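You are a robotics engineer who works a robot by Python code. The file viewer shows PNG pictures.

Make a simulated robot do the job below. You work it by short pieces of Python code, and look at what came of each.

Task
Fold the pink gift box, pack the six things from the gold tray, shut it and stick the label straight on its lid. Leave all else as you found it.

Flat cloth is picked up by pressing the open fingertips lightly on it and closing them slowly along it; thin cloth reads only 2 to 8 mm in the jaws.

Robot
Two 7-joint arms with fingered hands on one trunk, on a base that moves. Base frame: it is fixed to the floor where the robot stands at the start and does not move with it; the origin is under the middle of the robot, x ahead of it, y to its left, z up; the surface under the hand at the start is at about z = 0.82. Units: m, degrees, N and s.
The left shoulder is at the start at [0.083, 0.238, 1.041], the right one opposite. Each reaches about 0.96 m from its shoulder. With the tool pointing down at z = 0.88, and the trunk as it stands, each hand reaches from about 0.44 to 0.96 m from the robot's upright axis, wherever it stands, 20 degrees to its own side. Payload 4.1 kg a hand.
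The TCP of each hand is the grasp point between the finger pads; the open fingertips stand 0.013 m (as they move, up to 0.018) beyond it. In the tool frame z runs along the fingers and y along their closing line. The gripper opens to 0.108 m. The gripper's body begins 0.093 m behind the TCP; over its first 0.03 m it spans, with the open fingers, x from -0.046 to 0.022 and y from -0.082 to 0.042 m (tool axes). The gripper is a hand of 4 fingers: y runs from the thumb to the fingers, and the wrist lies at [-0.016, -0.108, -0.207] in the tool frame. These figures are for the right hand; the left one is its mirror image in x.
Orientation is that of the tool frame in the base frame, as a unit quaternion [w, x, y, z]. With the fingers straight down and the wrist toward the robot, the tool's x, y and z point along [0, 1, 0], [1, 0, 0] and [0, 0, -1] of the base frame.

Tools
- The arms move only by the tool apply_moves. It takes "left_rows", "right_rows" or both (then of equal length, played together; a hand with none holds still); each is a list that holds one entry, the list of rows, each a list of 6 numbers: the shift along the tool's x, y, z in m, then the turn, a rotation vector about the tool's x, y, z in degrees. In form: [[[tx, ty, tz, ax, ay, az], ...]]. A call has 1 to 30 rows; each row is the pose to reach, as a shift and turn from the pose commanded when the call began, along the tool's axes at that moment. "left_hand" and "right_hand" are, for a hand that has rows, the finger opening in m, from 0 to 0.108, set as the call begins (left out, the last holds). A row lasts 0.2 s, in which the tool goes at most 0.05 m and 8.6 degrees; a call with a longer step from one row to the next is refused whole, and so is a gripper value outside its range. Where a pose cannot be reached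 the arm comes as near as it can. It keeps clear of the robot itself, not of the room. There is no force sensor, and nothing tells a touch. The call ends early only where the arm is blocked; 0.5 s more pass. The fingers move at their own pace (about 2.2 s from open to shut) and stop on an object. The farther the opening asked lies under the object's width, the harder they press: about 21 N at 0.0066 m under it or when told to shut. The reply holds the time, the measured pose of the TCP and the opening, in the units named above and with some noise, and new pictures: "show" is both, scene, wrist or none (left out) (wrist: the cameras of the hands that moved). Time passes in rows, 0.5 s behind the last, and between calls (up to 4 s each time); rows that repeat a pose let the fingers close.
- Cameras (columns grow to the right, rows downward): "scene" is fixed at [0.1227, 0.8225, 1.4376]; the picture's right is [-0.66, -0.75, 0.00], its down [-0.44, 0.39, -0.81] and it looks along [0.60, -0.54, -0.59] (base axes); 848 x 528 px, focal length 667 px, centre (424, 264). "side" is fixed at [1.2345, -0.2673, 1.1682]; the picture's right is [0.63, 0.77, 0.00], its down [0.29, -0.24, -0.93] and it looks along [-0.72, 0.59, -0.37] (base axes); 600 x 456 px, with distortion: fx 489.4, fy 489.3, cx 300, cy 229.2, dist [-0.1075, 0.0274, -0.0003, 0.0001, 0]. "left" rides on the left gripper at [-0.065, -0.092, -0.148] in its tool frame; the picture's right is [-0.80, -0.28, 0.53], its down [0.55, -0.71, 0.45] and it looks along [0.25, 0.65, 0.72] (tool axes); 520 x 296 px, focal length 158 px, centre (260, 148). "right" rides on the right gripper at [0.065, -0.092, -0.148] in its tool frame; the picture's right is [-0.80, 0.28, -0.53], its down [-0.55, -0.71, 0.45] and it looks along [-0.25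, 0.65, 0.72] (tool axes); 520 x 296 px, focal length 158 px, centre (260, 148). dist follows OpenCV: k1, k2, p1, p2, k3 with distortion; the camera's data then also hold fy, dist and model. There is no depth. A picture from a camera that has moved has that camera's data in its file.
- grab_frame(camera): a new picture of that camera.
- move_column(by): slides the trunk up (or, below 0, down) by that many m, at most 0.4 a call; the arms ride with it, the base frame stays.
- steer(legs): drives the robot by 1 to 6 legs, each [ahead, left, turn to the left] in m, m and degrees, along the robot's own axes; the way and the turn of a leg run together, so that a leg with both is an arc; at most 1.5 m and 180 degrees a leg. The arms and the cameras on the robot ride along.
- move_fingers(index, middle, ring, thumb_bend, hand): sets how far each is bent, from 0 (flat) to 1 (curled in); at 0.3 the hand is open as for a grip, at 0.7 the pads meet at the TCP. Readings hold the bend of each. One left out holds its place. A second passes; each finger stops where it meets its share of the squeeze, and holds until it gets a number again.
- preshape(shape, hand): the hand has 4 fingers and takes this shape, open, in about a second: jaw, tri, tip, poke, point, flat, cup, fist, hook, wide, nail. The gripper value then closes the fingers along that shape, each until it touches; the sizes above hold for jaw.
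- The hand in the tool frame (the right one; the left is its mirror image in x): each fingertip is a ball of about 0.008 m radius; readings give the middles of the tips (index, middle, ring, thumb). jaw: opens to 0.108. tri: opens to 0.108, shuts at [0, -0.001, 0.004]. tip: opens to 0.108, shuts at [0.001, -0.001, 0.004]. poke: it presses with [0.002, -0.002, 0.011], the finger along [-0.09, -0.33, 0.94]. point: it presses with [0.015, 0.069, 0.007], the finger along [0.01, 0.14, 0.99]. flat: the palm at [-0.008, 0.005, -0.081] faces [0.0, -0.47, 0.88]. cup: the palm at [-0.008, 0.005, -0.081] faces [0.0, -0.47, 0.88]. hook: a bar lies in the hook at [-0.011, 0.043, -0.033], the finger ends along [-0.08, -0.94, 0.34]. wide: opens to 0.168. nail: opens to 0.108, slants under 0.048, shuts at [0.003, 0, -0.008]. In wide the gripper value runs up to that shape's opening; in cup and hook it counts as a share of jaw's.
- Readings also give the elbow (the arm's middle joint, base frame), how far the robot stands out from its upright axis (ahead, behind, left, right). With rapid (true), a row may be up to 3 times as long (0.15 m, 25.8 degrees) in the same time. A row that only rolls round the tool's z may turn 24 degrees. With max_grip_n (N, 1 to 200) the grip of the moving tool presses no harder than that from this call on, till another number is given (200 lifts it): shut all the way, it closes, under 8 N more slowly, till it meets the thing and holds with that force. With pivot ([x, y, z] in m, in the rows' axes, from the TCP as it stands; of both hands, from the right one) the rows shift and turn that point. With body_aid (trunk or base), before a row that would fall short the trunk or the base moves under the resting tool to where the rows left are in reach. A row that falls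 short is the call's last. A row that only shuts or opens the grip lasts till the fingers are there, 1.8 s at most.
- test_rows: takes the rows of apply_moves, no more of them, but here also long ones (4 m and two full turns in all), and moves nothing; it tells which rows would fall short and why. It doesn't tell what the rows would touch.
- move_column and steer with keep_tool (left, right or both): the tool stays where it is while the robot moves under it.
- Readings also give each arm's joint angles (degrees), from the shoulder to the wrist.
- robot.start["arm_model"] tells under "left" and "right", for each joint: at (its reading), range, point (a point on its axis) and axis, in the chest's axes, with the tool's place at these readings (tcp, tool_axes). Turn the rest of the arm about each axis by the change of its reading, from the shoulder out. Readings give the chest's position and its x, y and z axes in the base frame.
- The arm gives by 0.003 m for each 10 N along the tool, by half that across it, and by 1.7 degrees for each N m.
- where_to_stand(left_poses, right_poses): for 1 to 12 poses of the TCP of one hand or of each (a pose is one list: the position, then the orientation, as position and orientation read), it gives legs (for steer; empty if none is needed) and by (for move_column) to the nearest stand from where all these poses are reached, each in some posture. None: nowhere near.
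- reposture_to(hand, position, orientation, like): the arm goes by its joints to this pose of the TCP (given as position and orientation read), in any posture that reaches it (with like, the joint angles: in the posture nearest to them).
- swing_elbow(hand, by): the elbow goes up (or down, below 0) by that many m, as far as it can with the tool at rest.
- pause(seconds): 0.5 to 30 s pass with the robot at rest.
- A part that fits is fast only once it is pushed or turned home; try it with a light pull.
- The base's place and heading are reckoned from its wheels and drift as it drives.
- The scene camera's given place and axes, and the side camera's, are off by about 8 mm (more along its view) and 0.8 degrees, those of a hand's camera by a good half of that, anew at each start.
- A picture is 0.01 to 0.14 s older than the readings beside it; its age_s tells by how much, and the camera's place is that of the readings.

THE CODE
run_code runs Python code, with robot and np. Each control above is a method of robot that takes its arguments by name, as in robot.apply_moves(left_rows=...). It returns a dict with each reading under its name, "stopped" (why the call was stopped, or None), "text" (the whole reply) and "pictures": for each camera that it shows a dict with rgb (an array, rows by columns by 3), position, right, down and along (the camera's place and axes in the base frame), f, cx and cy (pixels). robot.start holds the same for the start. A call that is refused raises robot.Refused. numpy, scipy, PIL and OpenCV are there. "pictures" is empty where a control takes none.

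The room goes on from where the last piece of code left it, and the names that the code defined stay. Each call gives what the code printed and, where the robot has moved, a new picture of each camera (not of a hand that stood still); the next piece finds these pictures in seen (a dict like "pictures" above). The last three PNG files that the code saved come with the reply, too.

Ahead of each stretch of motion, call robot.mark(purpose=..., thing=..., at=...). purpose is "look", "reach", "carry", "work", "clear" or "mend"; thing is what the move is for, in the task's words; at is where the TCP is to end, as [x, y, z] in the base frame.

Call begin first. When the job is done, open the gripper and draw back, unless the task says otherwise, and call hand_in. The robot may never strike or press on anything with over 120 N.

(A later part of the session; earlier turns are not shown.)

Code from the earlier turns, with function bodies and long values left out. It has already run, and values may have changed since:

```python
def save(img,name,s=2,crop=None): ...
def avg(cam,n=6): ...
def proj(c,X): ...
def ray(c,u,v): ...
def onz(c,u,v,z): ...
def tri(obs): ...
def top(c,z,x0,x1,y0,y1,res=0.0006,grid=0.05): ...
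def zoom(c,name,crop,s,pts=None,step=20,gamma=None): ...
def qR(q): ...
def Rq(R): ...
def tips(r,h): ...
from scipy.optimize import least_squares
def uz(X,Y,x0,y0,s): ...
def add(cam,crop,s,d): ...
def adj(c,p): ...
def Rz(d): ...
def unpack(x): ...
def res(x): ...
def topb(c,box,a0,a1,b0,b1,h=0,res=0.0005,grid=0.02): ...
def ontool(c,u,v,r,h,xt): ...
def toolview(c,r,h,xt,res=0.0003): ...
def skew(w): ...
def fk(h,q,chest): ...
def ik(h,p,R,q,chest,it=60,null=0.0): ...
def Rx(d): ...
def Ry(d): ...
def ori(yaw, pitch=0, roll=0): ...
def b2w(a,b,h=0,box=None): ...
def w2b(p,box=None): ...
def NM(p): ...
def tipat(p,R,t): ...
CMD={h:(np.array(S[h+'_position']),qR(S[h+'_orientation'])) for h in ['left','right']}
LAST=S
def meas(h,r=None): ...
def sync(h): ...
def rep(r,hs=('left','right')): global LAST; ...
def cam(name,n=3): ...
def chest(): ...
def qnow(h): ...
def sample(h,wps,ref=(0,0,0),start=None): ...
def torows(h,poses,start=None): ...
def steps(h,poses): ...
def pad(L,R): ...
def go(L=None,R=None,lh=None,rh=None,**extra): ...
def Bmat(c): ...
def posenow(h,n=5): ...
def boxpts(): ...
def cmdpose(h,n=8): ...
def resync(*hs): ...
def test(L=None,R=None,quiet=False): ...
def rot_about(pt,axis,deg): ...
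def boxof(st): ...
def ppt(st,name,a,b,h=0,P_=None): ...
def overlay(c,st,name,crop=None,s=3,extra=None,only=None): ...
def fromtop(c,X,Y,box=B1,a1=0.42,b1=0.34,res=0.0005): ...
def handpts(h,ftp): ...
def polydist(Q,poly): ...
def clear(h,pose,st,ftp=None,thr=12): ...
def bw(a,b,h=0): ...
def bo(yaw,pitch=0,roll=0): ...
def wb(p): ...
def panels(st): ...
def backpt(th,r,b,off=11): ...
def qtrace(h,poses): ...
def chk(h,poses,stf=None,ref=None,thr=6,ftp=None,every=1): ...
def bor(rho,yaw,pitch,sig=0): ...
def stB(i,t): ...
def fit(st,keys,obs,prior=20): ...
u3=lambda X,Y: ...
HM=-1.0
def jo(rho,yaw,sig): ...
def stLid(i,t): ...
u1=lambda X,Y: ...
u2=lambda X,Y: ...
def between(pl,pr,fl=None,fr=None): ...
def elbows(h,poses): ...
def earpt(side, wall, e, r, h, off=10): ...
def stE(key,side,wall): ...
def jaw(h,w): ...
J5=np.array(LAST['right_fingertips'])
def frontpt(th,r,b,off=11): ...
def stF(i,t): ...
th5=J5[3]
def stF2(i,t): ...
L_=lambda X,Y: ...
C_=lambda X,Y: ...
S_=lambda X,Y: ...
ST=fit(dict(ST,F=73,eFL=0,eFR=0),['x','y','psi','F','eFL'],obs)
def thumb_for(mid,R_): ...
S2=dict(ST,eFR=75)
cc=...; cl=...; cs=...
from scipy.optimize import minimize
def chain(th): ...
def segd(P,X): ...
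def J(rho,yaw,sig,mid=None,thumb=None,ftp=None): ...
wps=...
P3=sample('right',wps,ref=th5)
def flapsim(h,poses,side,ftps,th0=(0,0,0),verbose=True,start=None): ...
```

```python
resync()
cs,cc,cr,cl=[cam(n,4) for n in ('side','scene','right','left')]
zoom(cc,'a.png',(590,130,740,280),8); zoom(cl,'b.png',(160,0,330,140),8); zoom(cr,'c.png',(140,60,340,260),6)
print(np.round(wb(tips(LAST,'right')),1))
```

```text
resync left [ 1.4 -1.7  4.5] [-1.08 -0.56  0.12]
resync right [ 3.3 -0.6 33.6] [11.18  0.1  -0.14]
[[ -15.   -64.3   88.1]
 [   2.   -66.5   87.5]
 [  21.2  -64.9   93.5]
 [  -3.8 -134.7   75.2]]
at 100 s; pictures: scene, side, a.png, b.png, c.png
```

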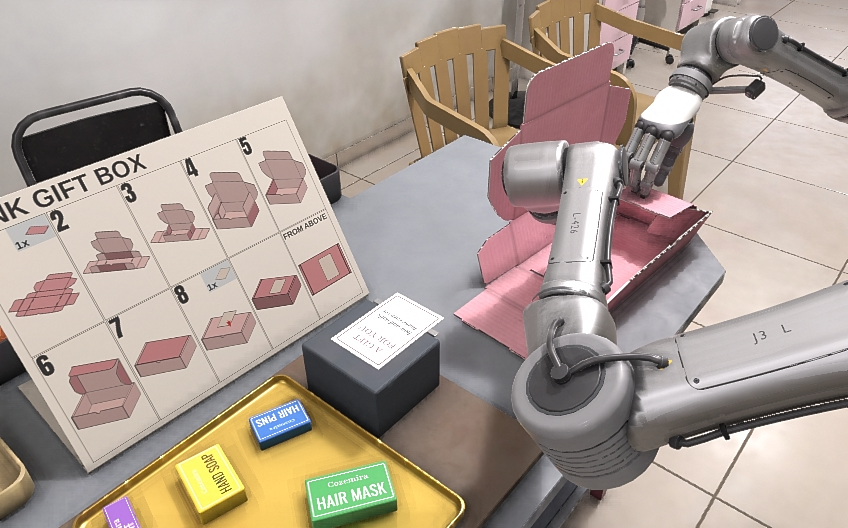

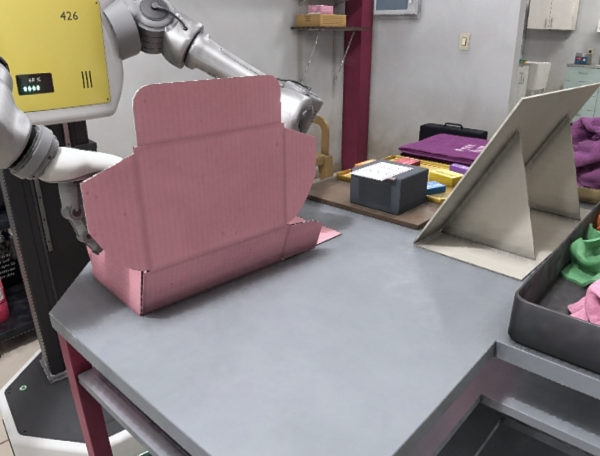

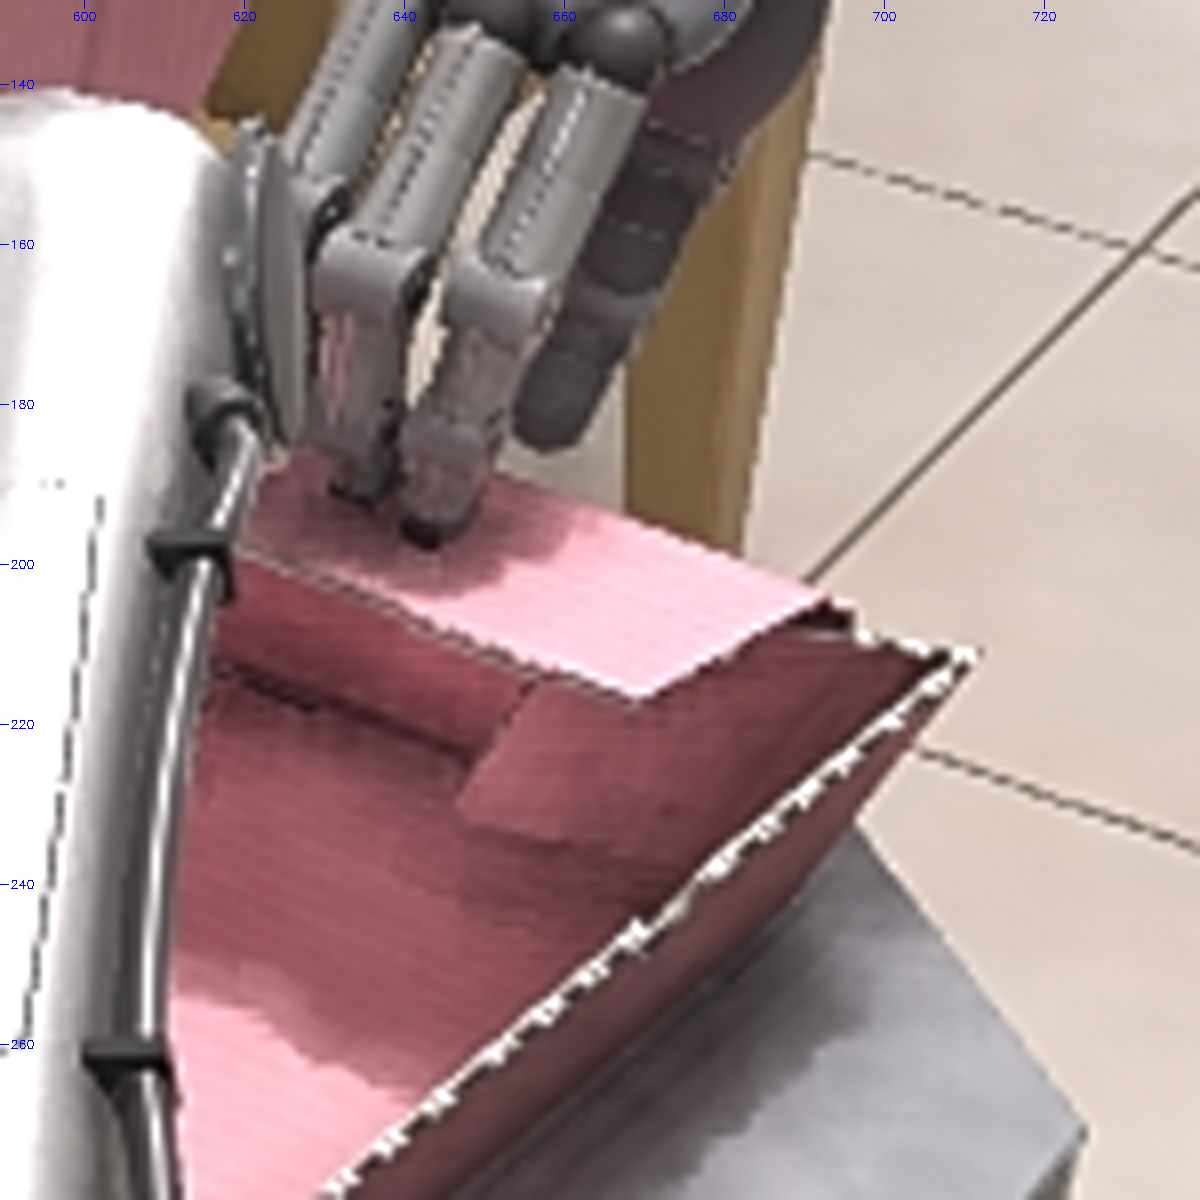

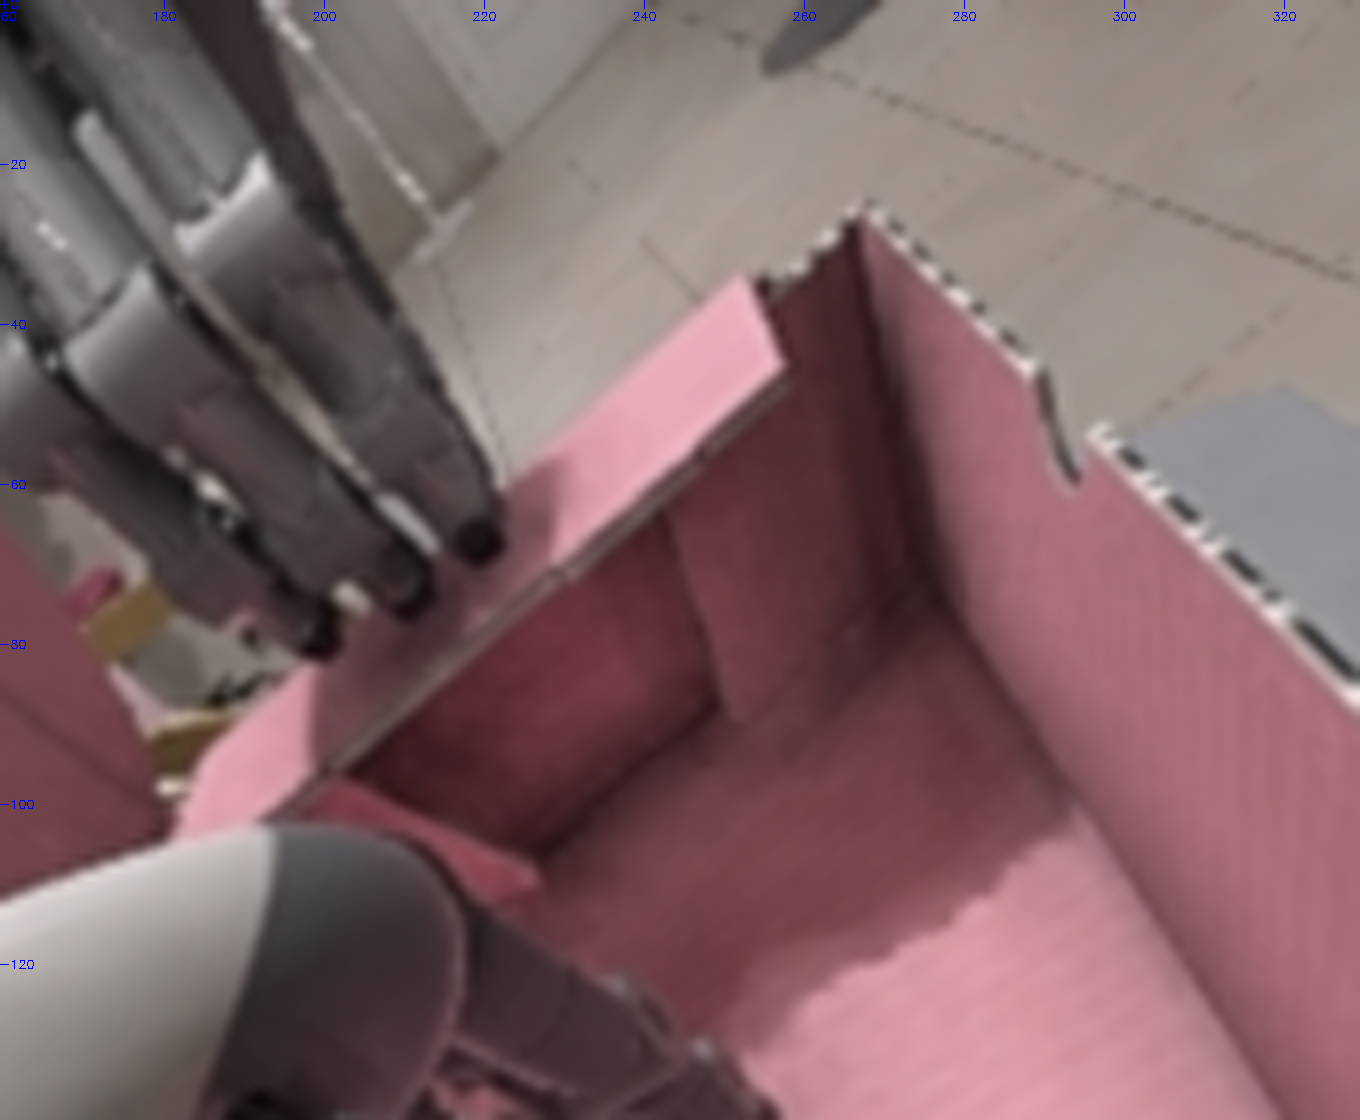

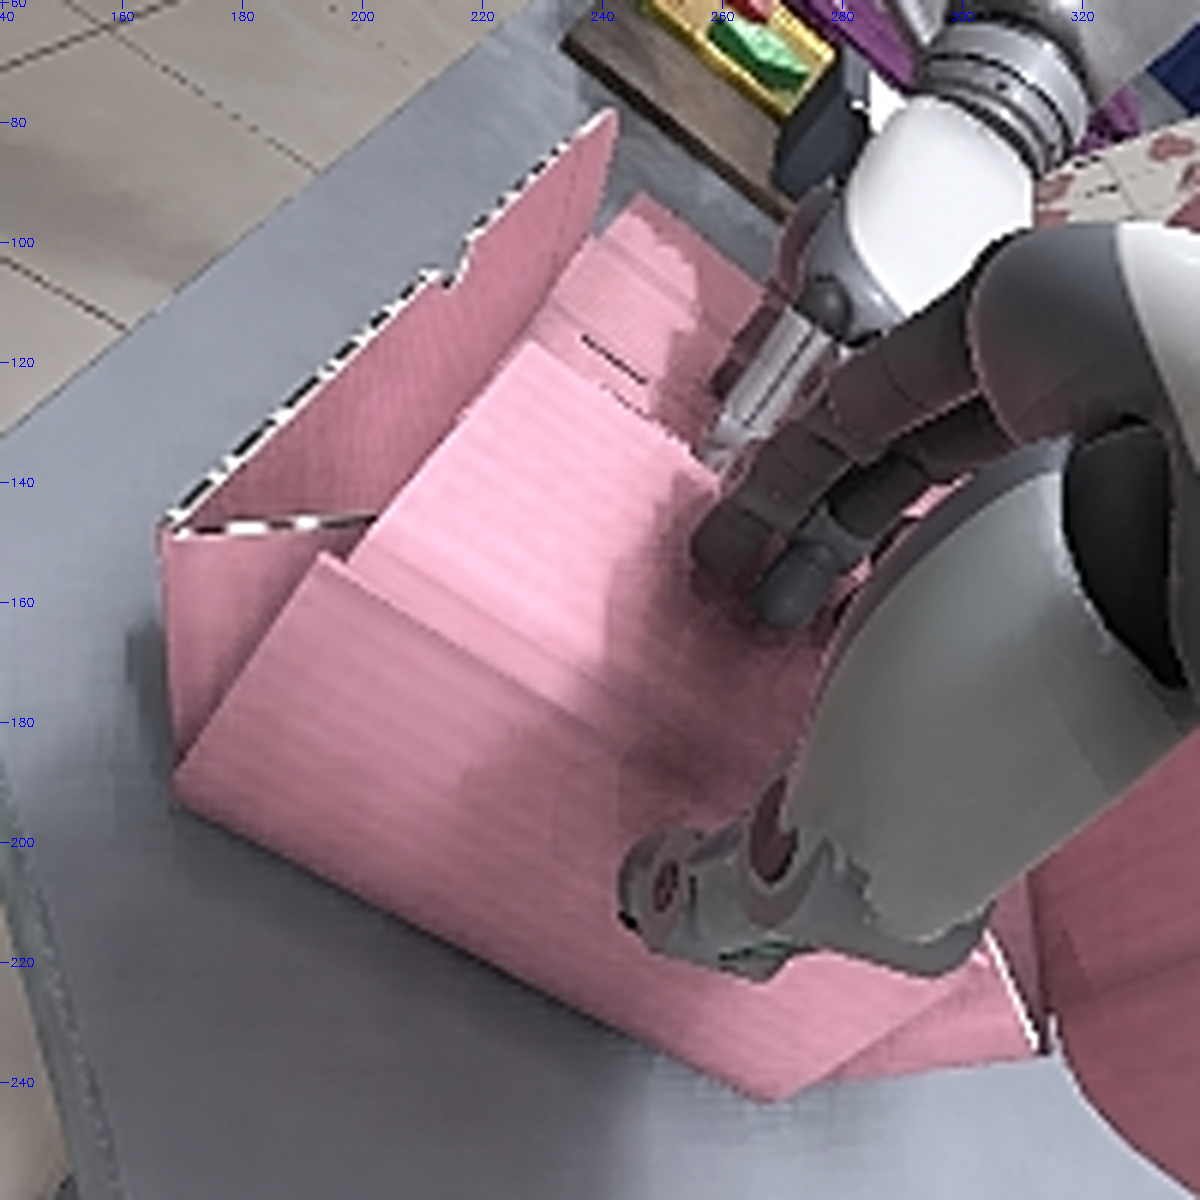

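```python
R_=lambda X,Y: uz(X,Y,140,60,6); L_=lambda X,Y: uz(X,Y,160,0,8); C_=lambda X,Y: uz(X,Y,590,130,8)
obs=[(cr,'oR',-80,-123,R_(172,785),-3),(cr,'oR',80,-123,R_(775,1103),-3),(cr,'oR',-80,-196,R_(323,552),-3),(cr,'iR',-73,-274,R_(530,340),-3),(cr,'F',-152.6,-120,R_(162,522),-3),(cr,'iL',-73,274,R_(640,192)),
(cr,'base',-58.4,116.7,R_(582,337)),(cr,'base',-25.9,116.7,R_(648,385)),(cr,'B',152,-120,R_(1045,1052),-3),
(cc,'iR',-73,-274,C_(640,697),-3),(cc,'iR',-76,-203,C_(822,602),-3),(cc,'F',-152.6,-120,C_(970,655),-1.5),(cc,'eFR',-84,-194,C_(456,808)),
(cl,'iR',-73,-274,L_(787,368),-3),(cl,'iR',-76,-203,L_(748,280),-3),(cl,'F',-152.6,-120,L_(865,210),-1.5),(cl,'eFR',-84,-194,L_(735,720)),(cl,'eBR',84,-194,L_(540,880)),
(cs,'dR',276.7,-175.6,(83.5,182)),(cs,'B',152,-120,(143,272),-3),(cs,'iL',73,274,(341,235))]
S2=fit(dict(ST,h1R=105,h2R=40,h3R=35,eFR=120,eBR=120),['x','y','psi','h1R','h2R','h3R','eFR','eBR','F','B','lid'],obs)
overlay(cr,S2,'a.png',(140,60,340,260),6); overlay(cl,S2,'b.png',(160,0,330,140),8); overlay(cs,S2,'c.png',(0,60,360,380),4);
```

```text
{'x': 0.5885, 'y': 0.041, 'psi': 4.2456, 'h1R': 99.3267, 'h2R': 77.0992, 'h3R': -3.133, 'eFR': 130.1704, 'eBR': 133.0219, 'F': 72.0852, 'B': 74.1033, 'lid': 10.9812} res [ 0.3  0.9 -0.1 -0.5  0.4  1.6  1.   0.   0.9 -0.6  1.2 -0.6  1.  -0.4  0.7 -0.5  0.7 -1.7 -0.8  0.9 -0.4  0.3  1.3 -1.5 -0.6 -0.4  0.3 -0.7  0.6
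 -0.7 -0.6 -4.   0.5 -0.2  1.3  0.4 -1.3  2.   0.1  1.   0.1 -2. ]
at 100 s; pictures: a.png, b.png, c.png
```

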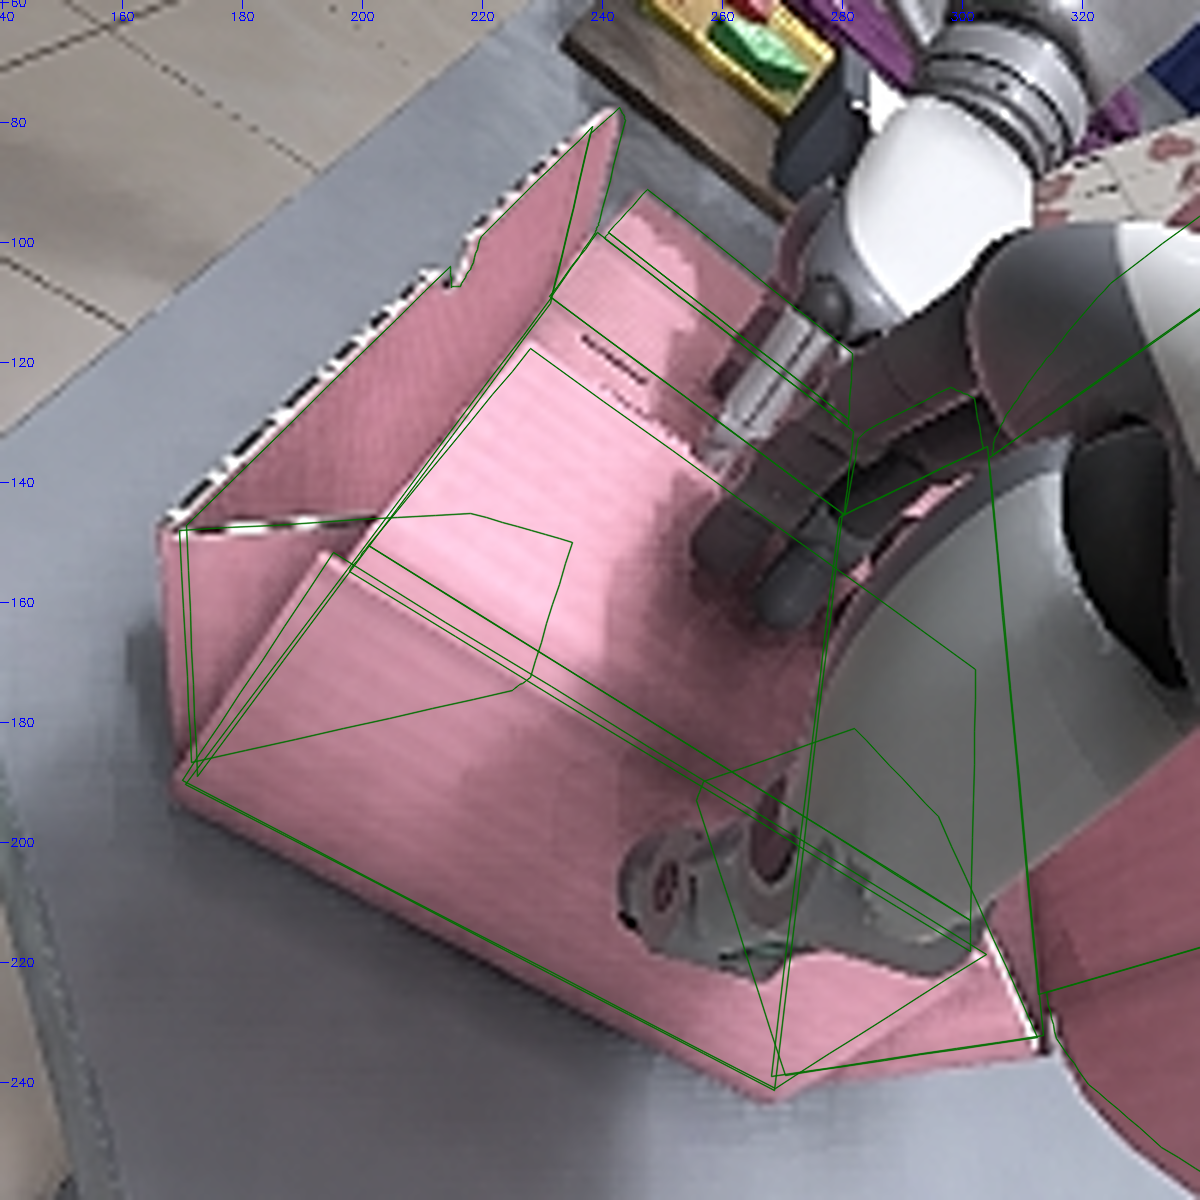

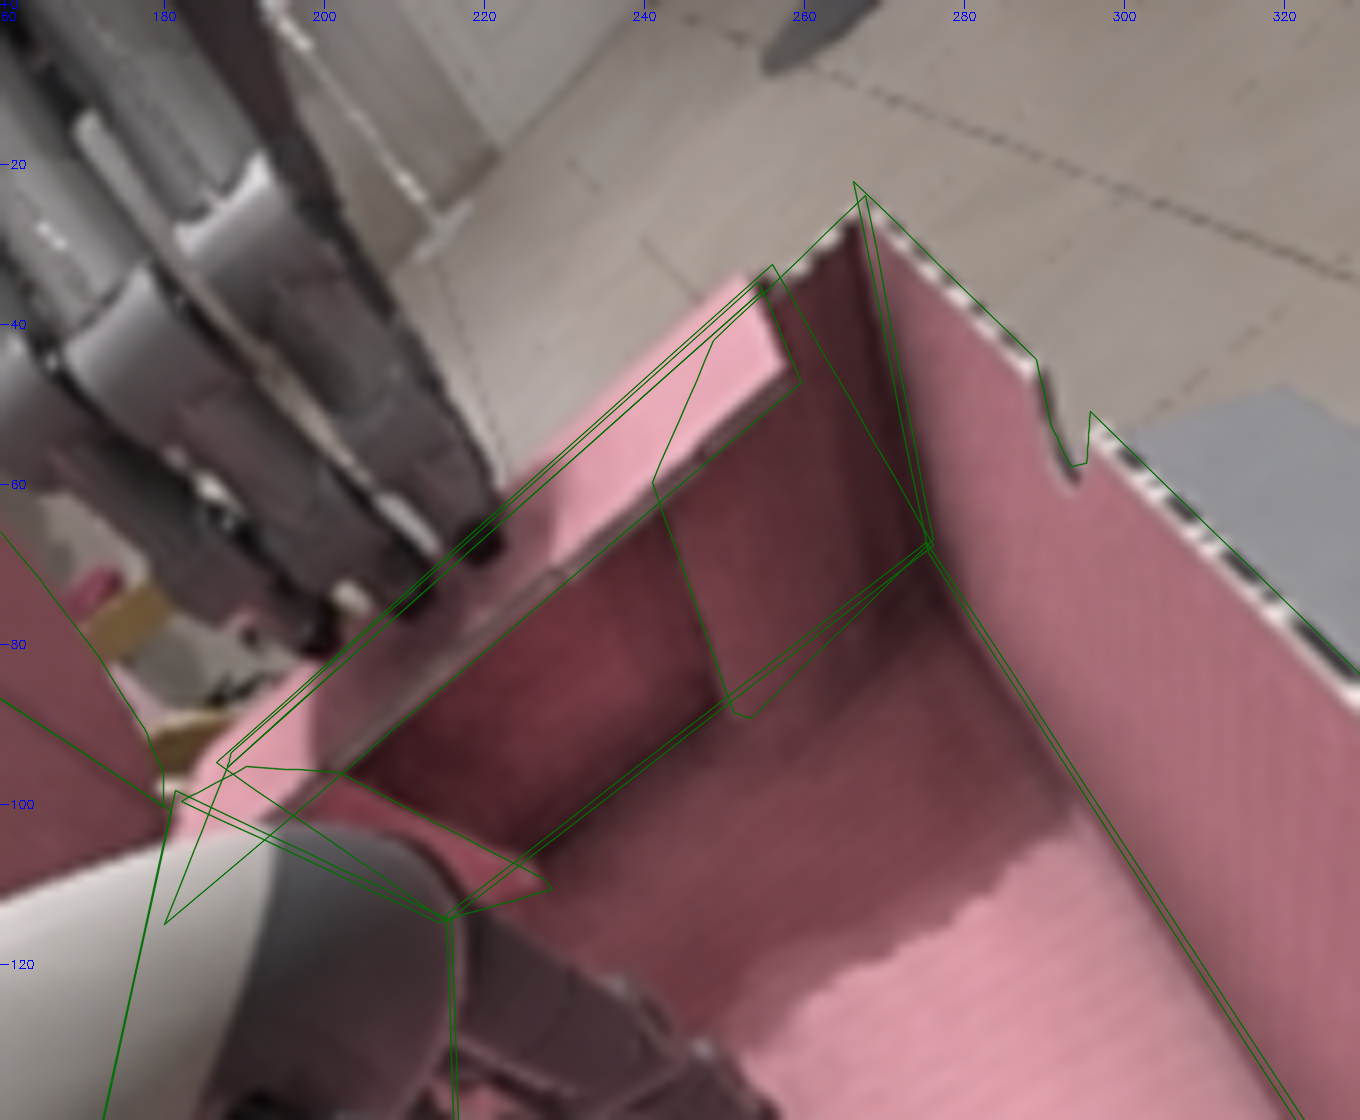

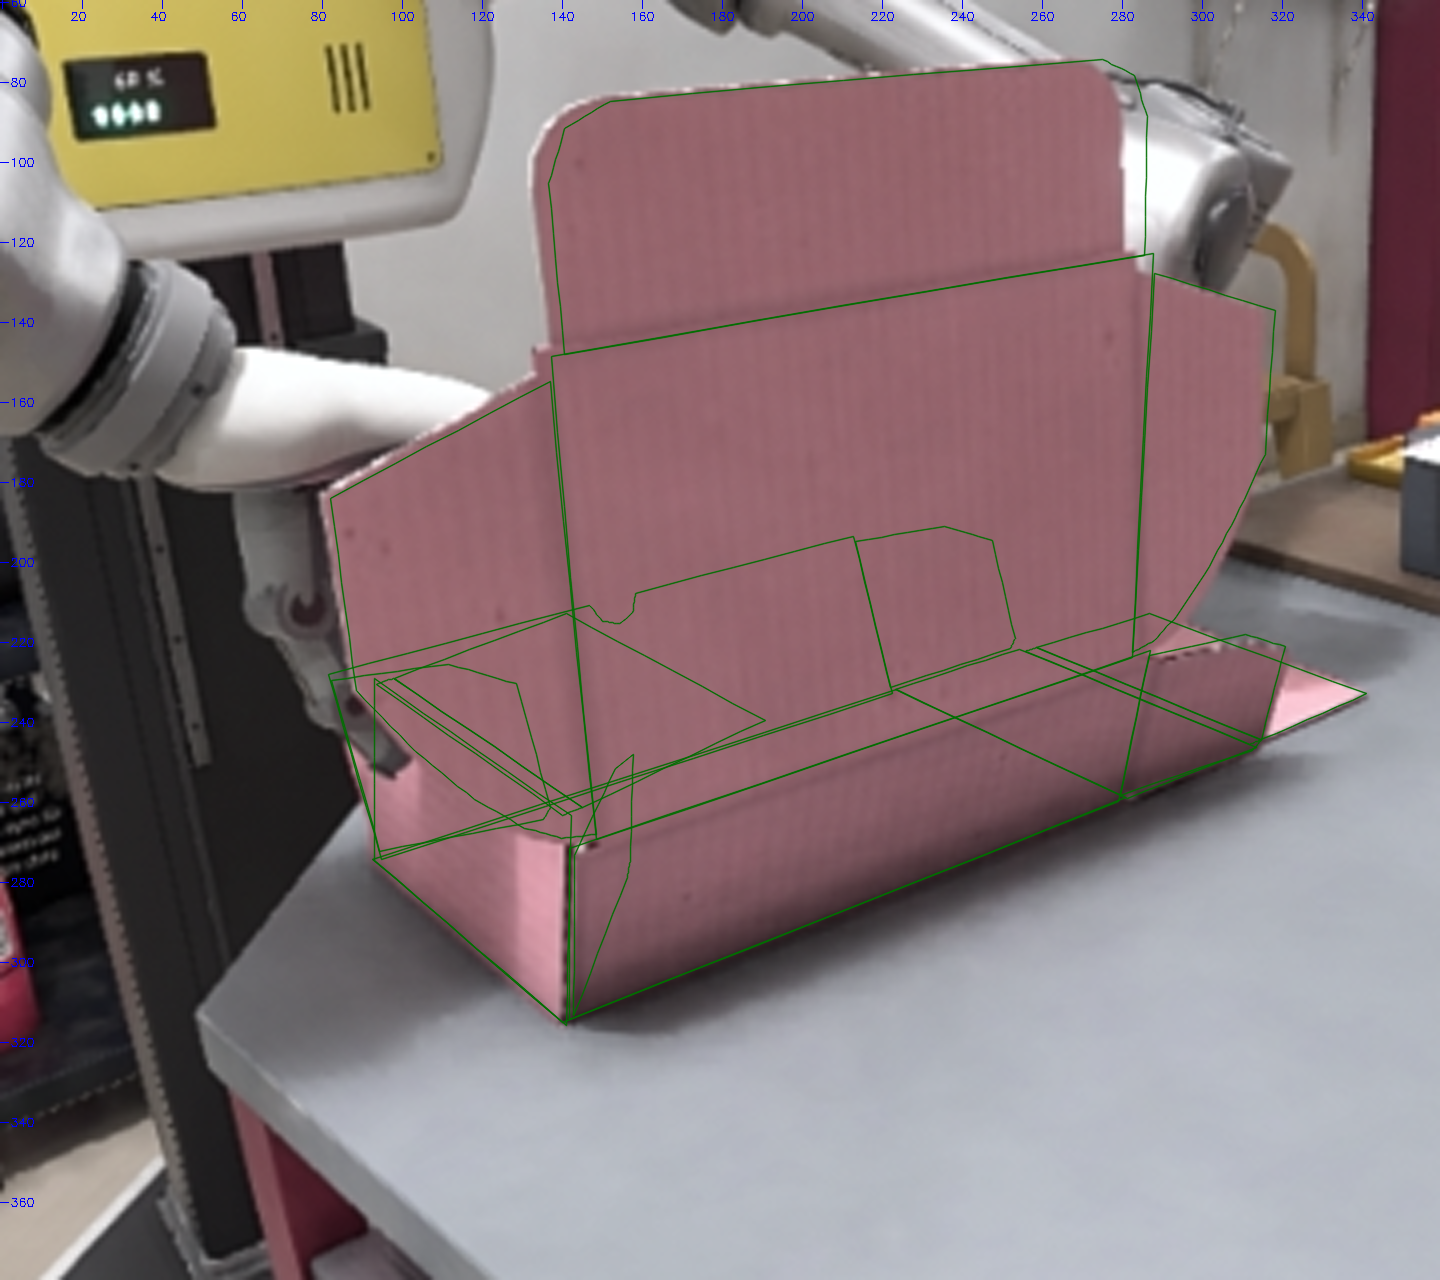

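```python
ST=dict(S2,h2R=42,h3R=32,lid=13)
J4=jaw('right',0.044); print(J4,J5)
J4[:,2]-=0.002
def Jm(rho,yaw,sig,mid): return bw(*mid),jo(rho,yaw,sig)
R_=jo(0,90,55); p_=bw(2,-105,97)-R_@J4[1]
P1=sample('right',[(p_,R_,6)])
for ps,w in zip(P1,[0.054,0.048,0.044,0.044,0.044,0.044]):
    f=jaw('right',w); print(np.round(wb(ps[0]+f@ps[1].T))[[1,3]].tolist())
pl,Rl=CMD['left']
Lp=[(pl-np.array([0,0,0.003*min(1,(i+1)/2)]),Rl) for i in range(len(P1))]
test(Lp,P1)
```

```text
[[ 0.009   0.0298  0.0079]
 [-0.01    0.0298  0.0079]
 [-0.028   0.0298  0.0039]
 [-0.0023 -0.0298  0.0064]] [[ 0.0077  0.0349  0.0041]
 [-0.0098  0.0363  0.0042]
 [-0.0278  0.036  -0.0004]
 [-0.0028 -0.0357  0.0026]]
[[3.0, -69.0, 82.0], [-4.0, -137.0, 66.0]]
[[3.0, -78.0, 84.0], [-5.0, -139.0, 65.0]]
[[2.0, -86.0, 87.0], [-5.0, -142.0, 65.0]]
[[2.0, -93.0, 90.0], [-5.0, -147.0, 64.0]]
[[2.0, -100.0, 93.0], [-6.0, -151.0, 63.0]]
[[2.0, -104.0, 95.0], [-6.0, -154.0, 62.0]]
left 6 [0.002 0.   ]
right 6 [0.007 4.86 ]
every row is in reach
at 100 s; pictures: scene, side
```

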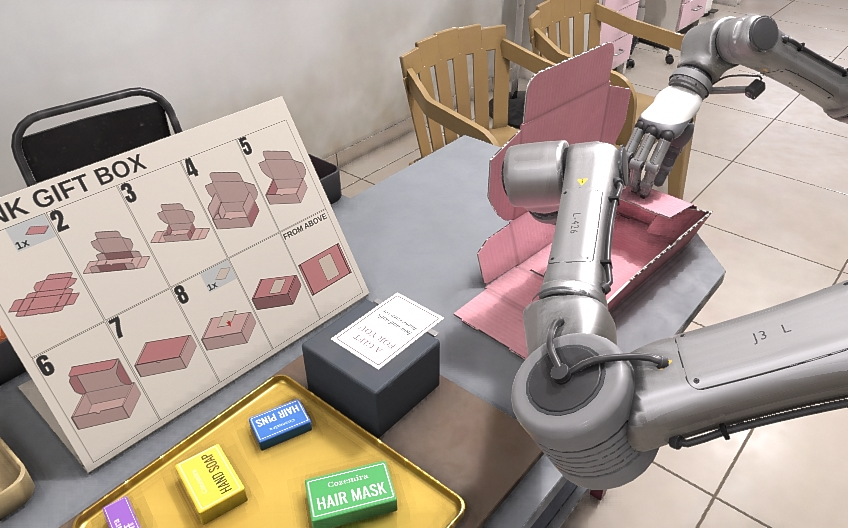

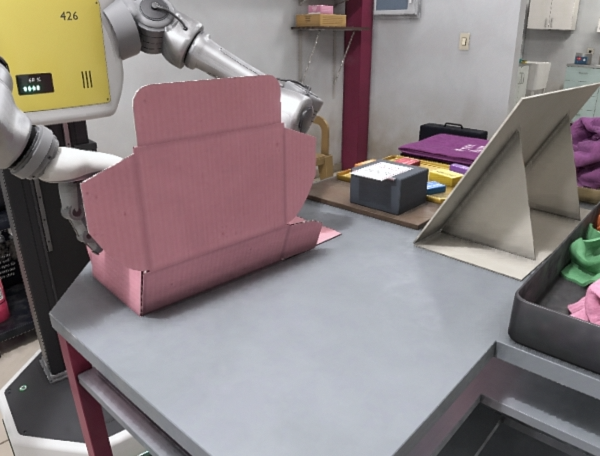

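```python
def jaw(h,w):
    s_=w/0.108; y=0.008+0.0535*s_
    f=np.array([[0.0085,y,0.004],[-0.01,y,0.0042],[-0.028,y,-0.0004],[0.001-0.008*s_,-y,0.0025]])
    if h=='left': f[:,0]*=-1
    return f
J4=jaw('right',0.044)
R_=jo(0,90,54); p_=bw(2,-105,98)-R_@J4[1]
pm,Rm=CMD['right']
P1=sample('right',[(bw(2,-72,90),jo(0,90,75),1),(bw(2,-105,98),R_,5)],ref=J4[1])
Lp=[(pl-np.array([0,0,0.003*min(1,(i+1)/2)]),Rl) for i in range(len(P1))]
if test(Lp,P1):
    robot.mark(purpose='mend',thing='right side wall of the pink gift box (caught on the ears)',at=[float(v) for v in P1[-1][0]])
    r=go(Lp,P1,rh=0.044)
    cs,cc,cr,cl=[cam(n,4) for n in ('side','scene','right','left')]
    S2=dict(ST,h1R=73,h2R=46,h3R=42,eFR=90,eBR=90)
    overlay(cc,S2,'a.png',(590,130,740,280),8); overlay(cl,S2,'b.png',(160,0,330,140),8); overlay(cr,S2,'c.png',(140,60,340,260),6)
    print(np.round(wb(tips(LAST,'right')),1))
```

```text
left 6 [0.002 0.   ]
right 6 [0.01 4.2 ]
every row is in reach
t 101.9 stopped None chest [0.0022, -0.0009, 1.1869]
  left p [0.585  0.1277 0.8331] err mm [-0.4 -0.1  4.1] deg [-0.6 -0.5 -0.1] w 0.1024 jaw [0.3, 0.3, 0.3, 0.34] q [39.8, 45.8, -42.2, 110.2, 77.8, -66.7, -26.5] elb [0.322, 0.4671, 0.999]
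  right p [ 0.5899 -0.0899  0.9084] err mm [-0.4  0.9  1.1] deg [ 0.2 -0.2  0.1] w 0.0445 jaw [0.54, 0.53, 0.54, 0.54] q [33.0, 34.7, -17.3, 98.1, 108.5, -74.3, -56.7] elb [0.3087, -0.4267, 0.9427]
[[ -17.3 -103.8   98.7]
 [   1.5 -104.3  100.5]
 [  18.  -106.2  102.1]
 [  -5.2 -153.3   65. ]]
at 102 s; pictures: scene, right, side, a.png, b.png, c.png
```

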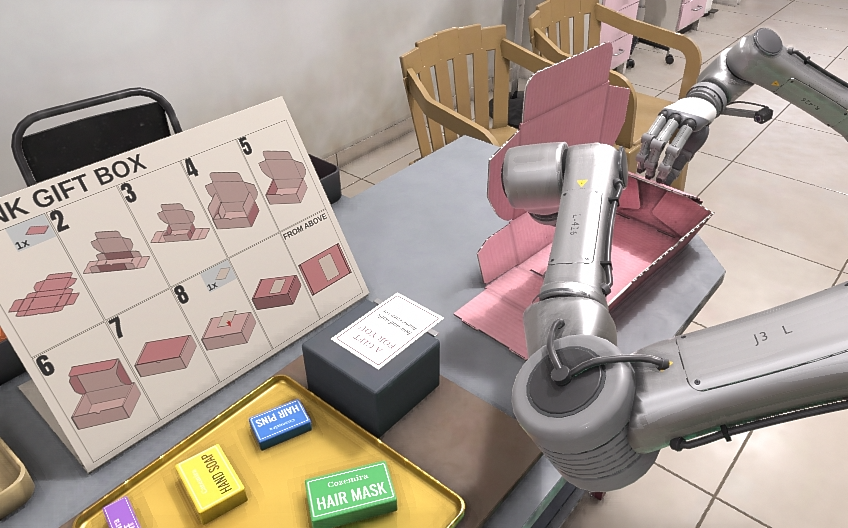

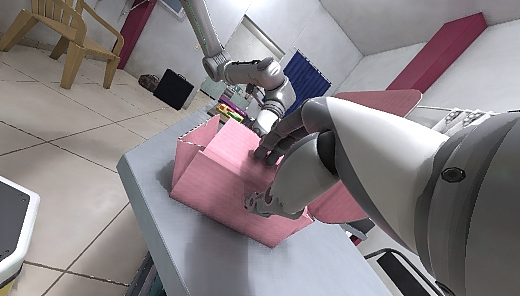

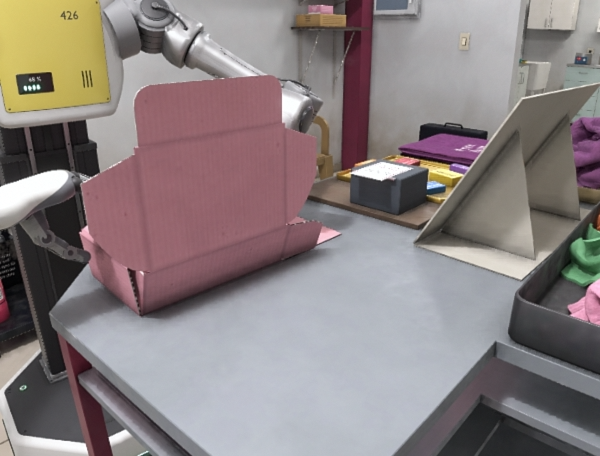

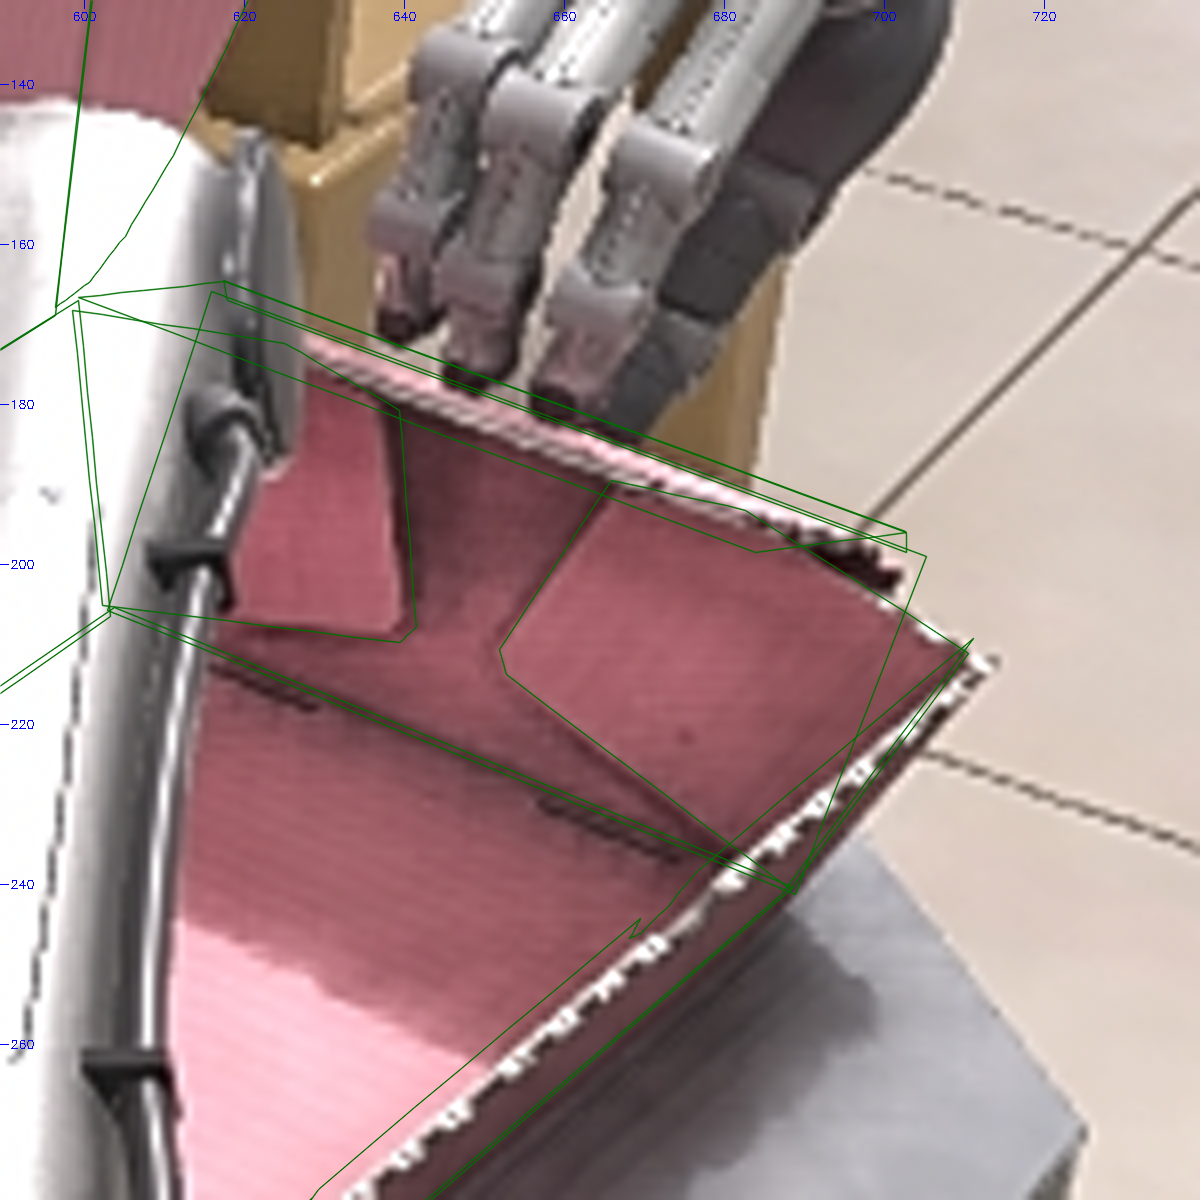

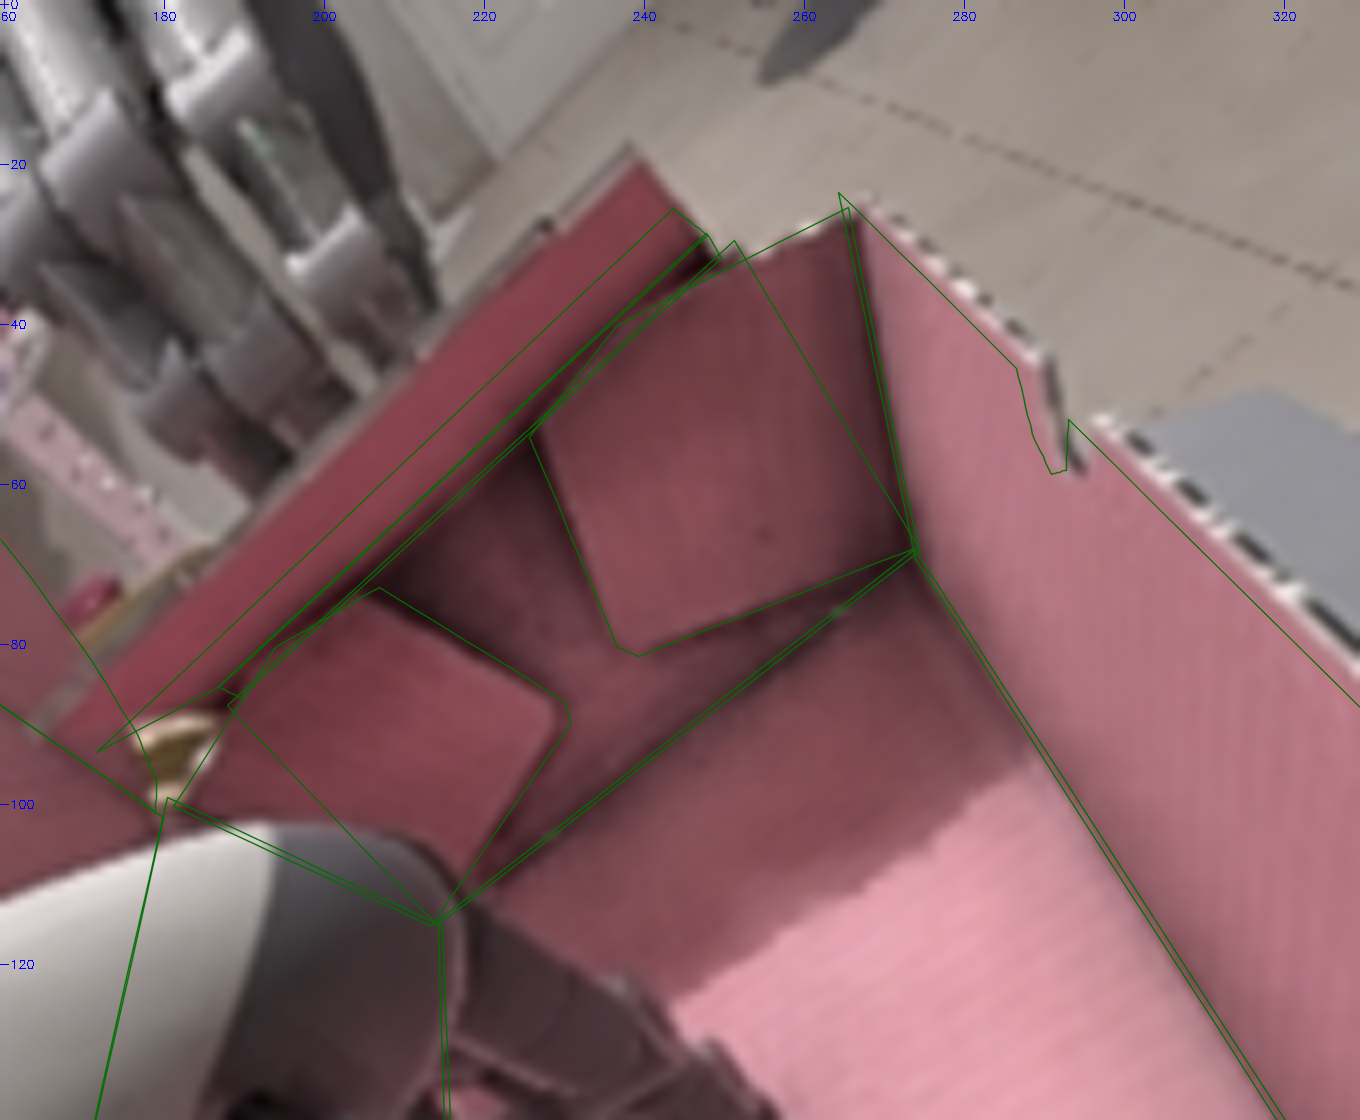

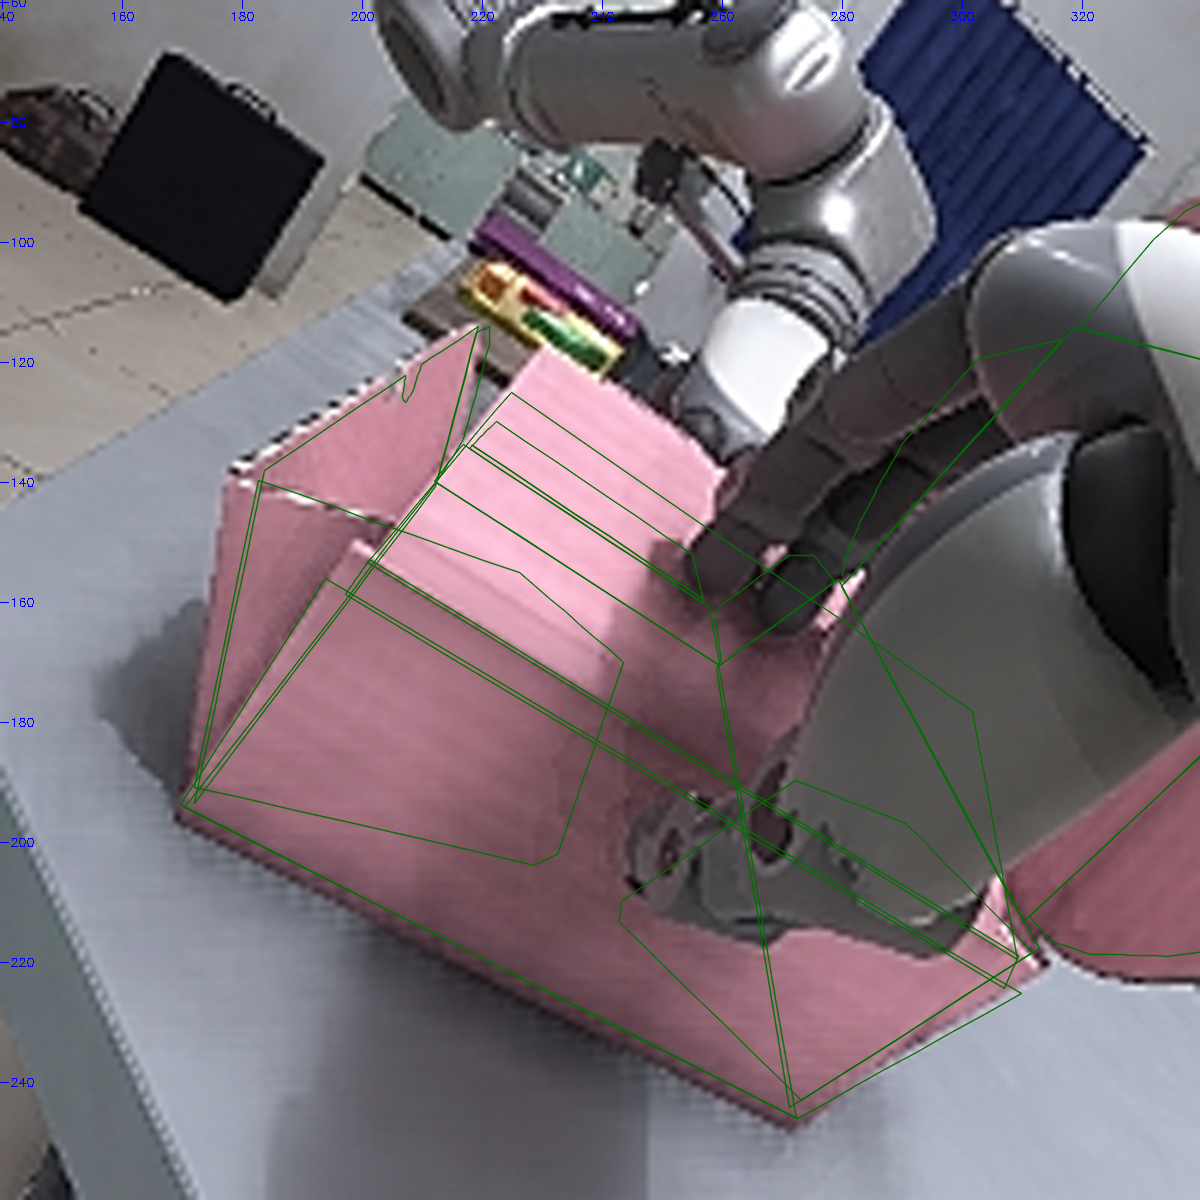

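```python
obs=[(cr,'oR',-80,-123,R_2(178,818),-3),(cr,'oR',80,-123,R_2(795,1130),-3),(cr,'oR',-80,-196,R_2(352,545),-3),(cr,'iR',-73,-274,R_2(540,345),-3),(cr,'F',-152.6,-120,R_2(225,470),-3),(cr,'B',152,-120,R_2(1047,968),-3),
(cl,'iR',-73,-274,L_(638,158),0),(cl,'iR',73,-274,L_(45,745),0),(cl,'F',-152.6,-120,L_(865,208),-1.5),(cl,'eFR',-134,-195,L_(535,432)),(cl,'eBR',84,-194,L_(558,712)),(cl,'eBR',134,-195,L_(365,595)),
(cc,'F',-152.6,-120,C_(990,660),-1.5),(cc,'eBR',84,-194,C_(400,620)),(cc,'oR',-80,-196,C_(903,572),-1.5),(cc,'base',-25.9,-116.7,C_(542,803)),(cc,'base',-58.4,-116.7,C_(680,860)),(cc,'base',25.3,-116.7,C_(320,708)),
(cs,'B',152,-120,(143,272),-3),(cs,'iL',73,274,(341,235))] if (R_2:=lambda X,Y: uz(X,Y,140,60,6)) else None
S2=fit(dict(ST,h1R=80,h2R=36,h3R=36,eFR=90,eBR=90),['x','y','psi','h1R','h2R','h3R','eFR','eBR','F','B'],obs,prior=3)
overlay(cr,S2,'a.png',(140,60,340,260),6); overlay(cl,S2,'b.png',(160,0,330,140),8);
print(chain([S2['h1R'],S2['h2R'],S2['h3R']])+[-123,0]); print(np.round(w2b(tips(LAST,'right'),boxof(S2)),1))
```

```text
{'x': 0.5892, 'y': 0.0408, 'psi': 4.0419, 'h1R': 83.3981, 'h2R': 33.4918, 'h3R': 38.3567, 'eFR': 96.4836, 'eBR': 91.8658, 'F': 69.525, 'B': 72.5869} res [-0.8 -0.4  0.6  0.5 -0.2  0.5  1.   0.   0.9 -1.5  0.6 -0.8  0.4  0.6 -0.7 -0.1 -0.5 -3.   0.4 -0.3  0.6 -0.1  0.2 -0.3  0.3 -0.8  0.5  1.2 -0.3
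 -0.7 -0.7 -0.5  0.3 -0.  -0.4 -0.1  0.5  2.2  0.6 -1.7]
[[-123.       -1.    ]
 [-131.3928   71.5159]
 [-128.2269   77.7591]
 [ -61.0261  108.7438]]
[[ -17.6 -103.6   98.7]
 [   1.1 -104.   100.5]
 [  17.7 -105.8  102.1]
 [  -5.3 -153.    65. ]]
at 102 s; pictures: a.png, b.png
```

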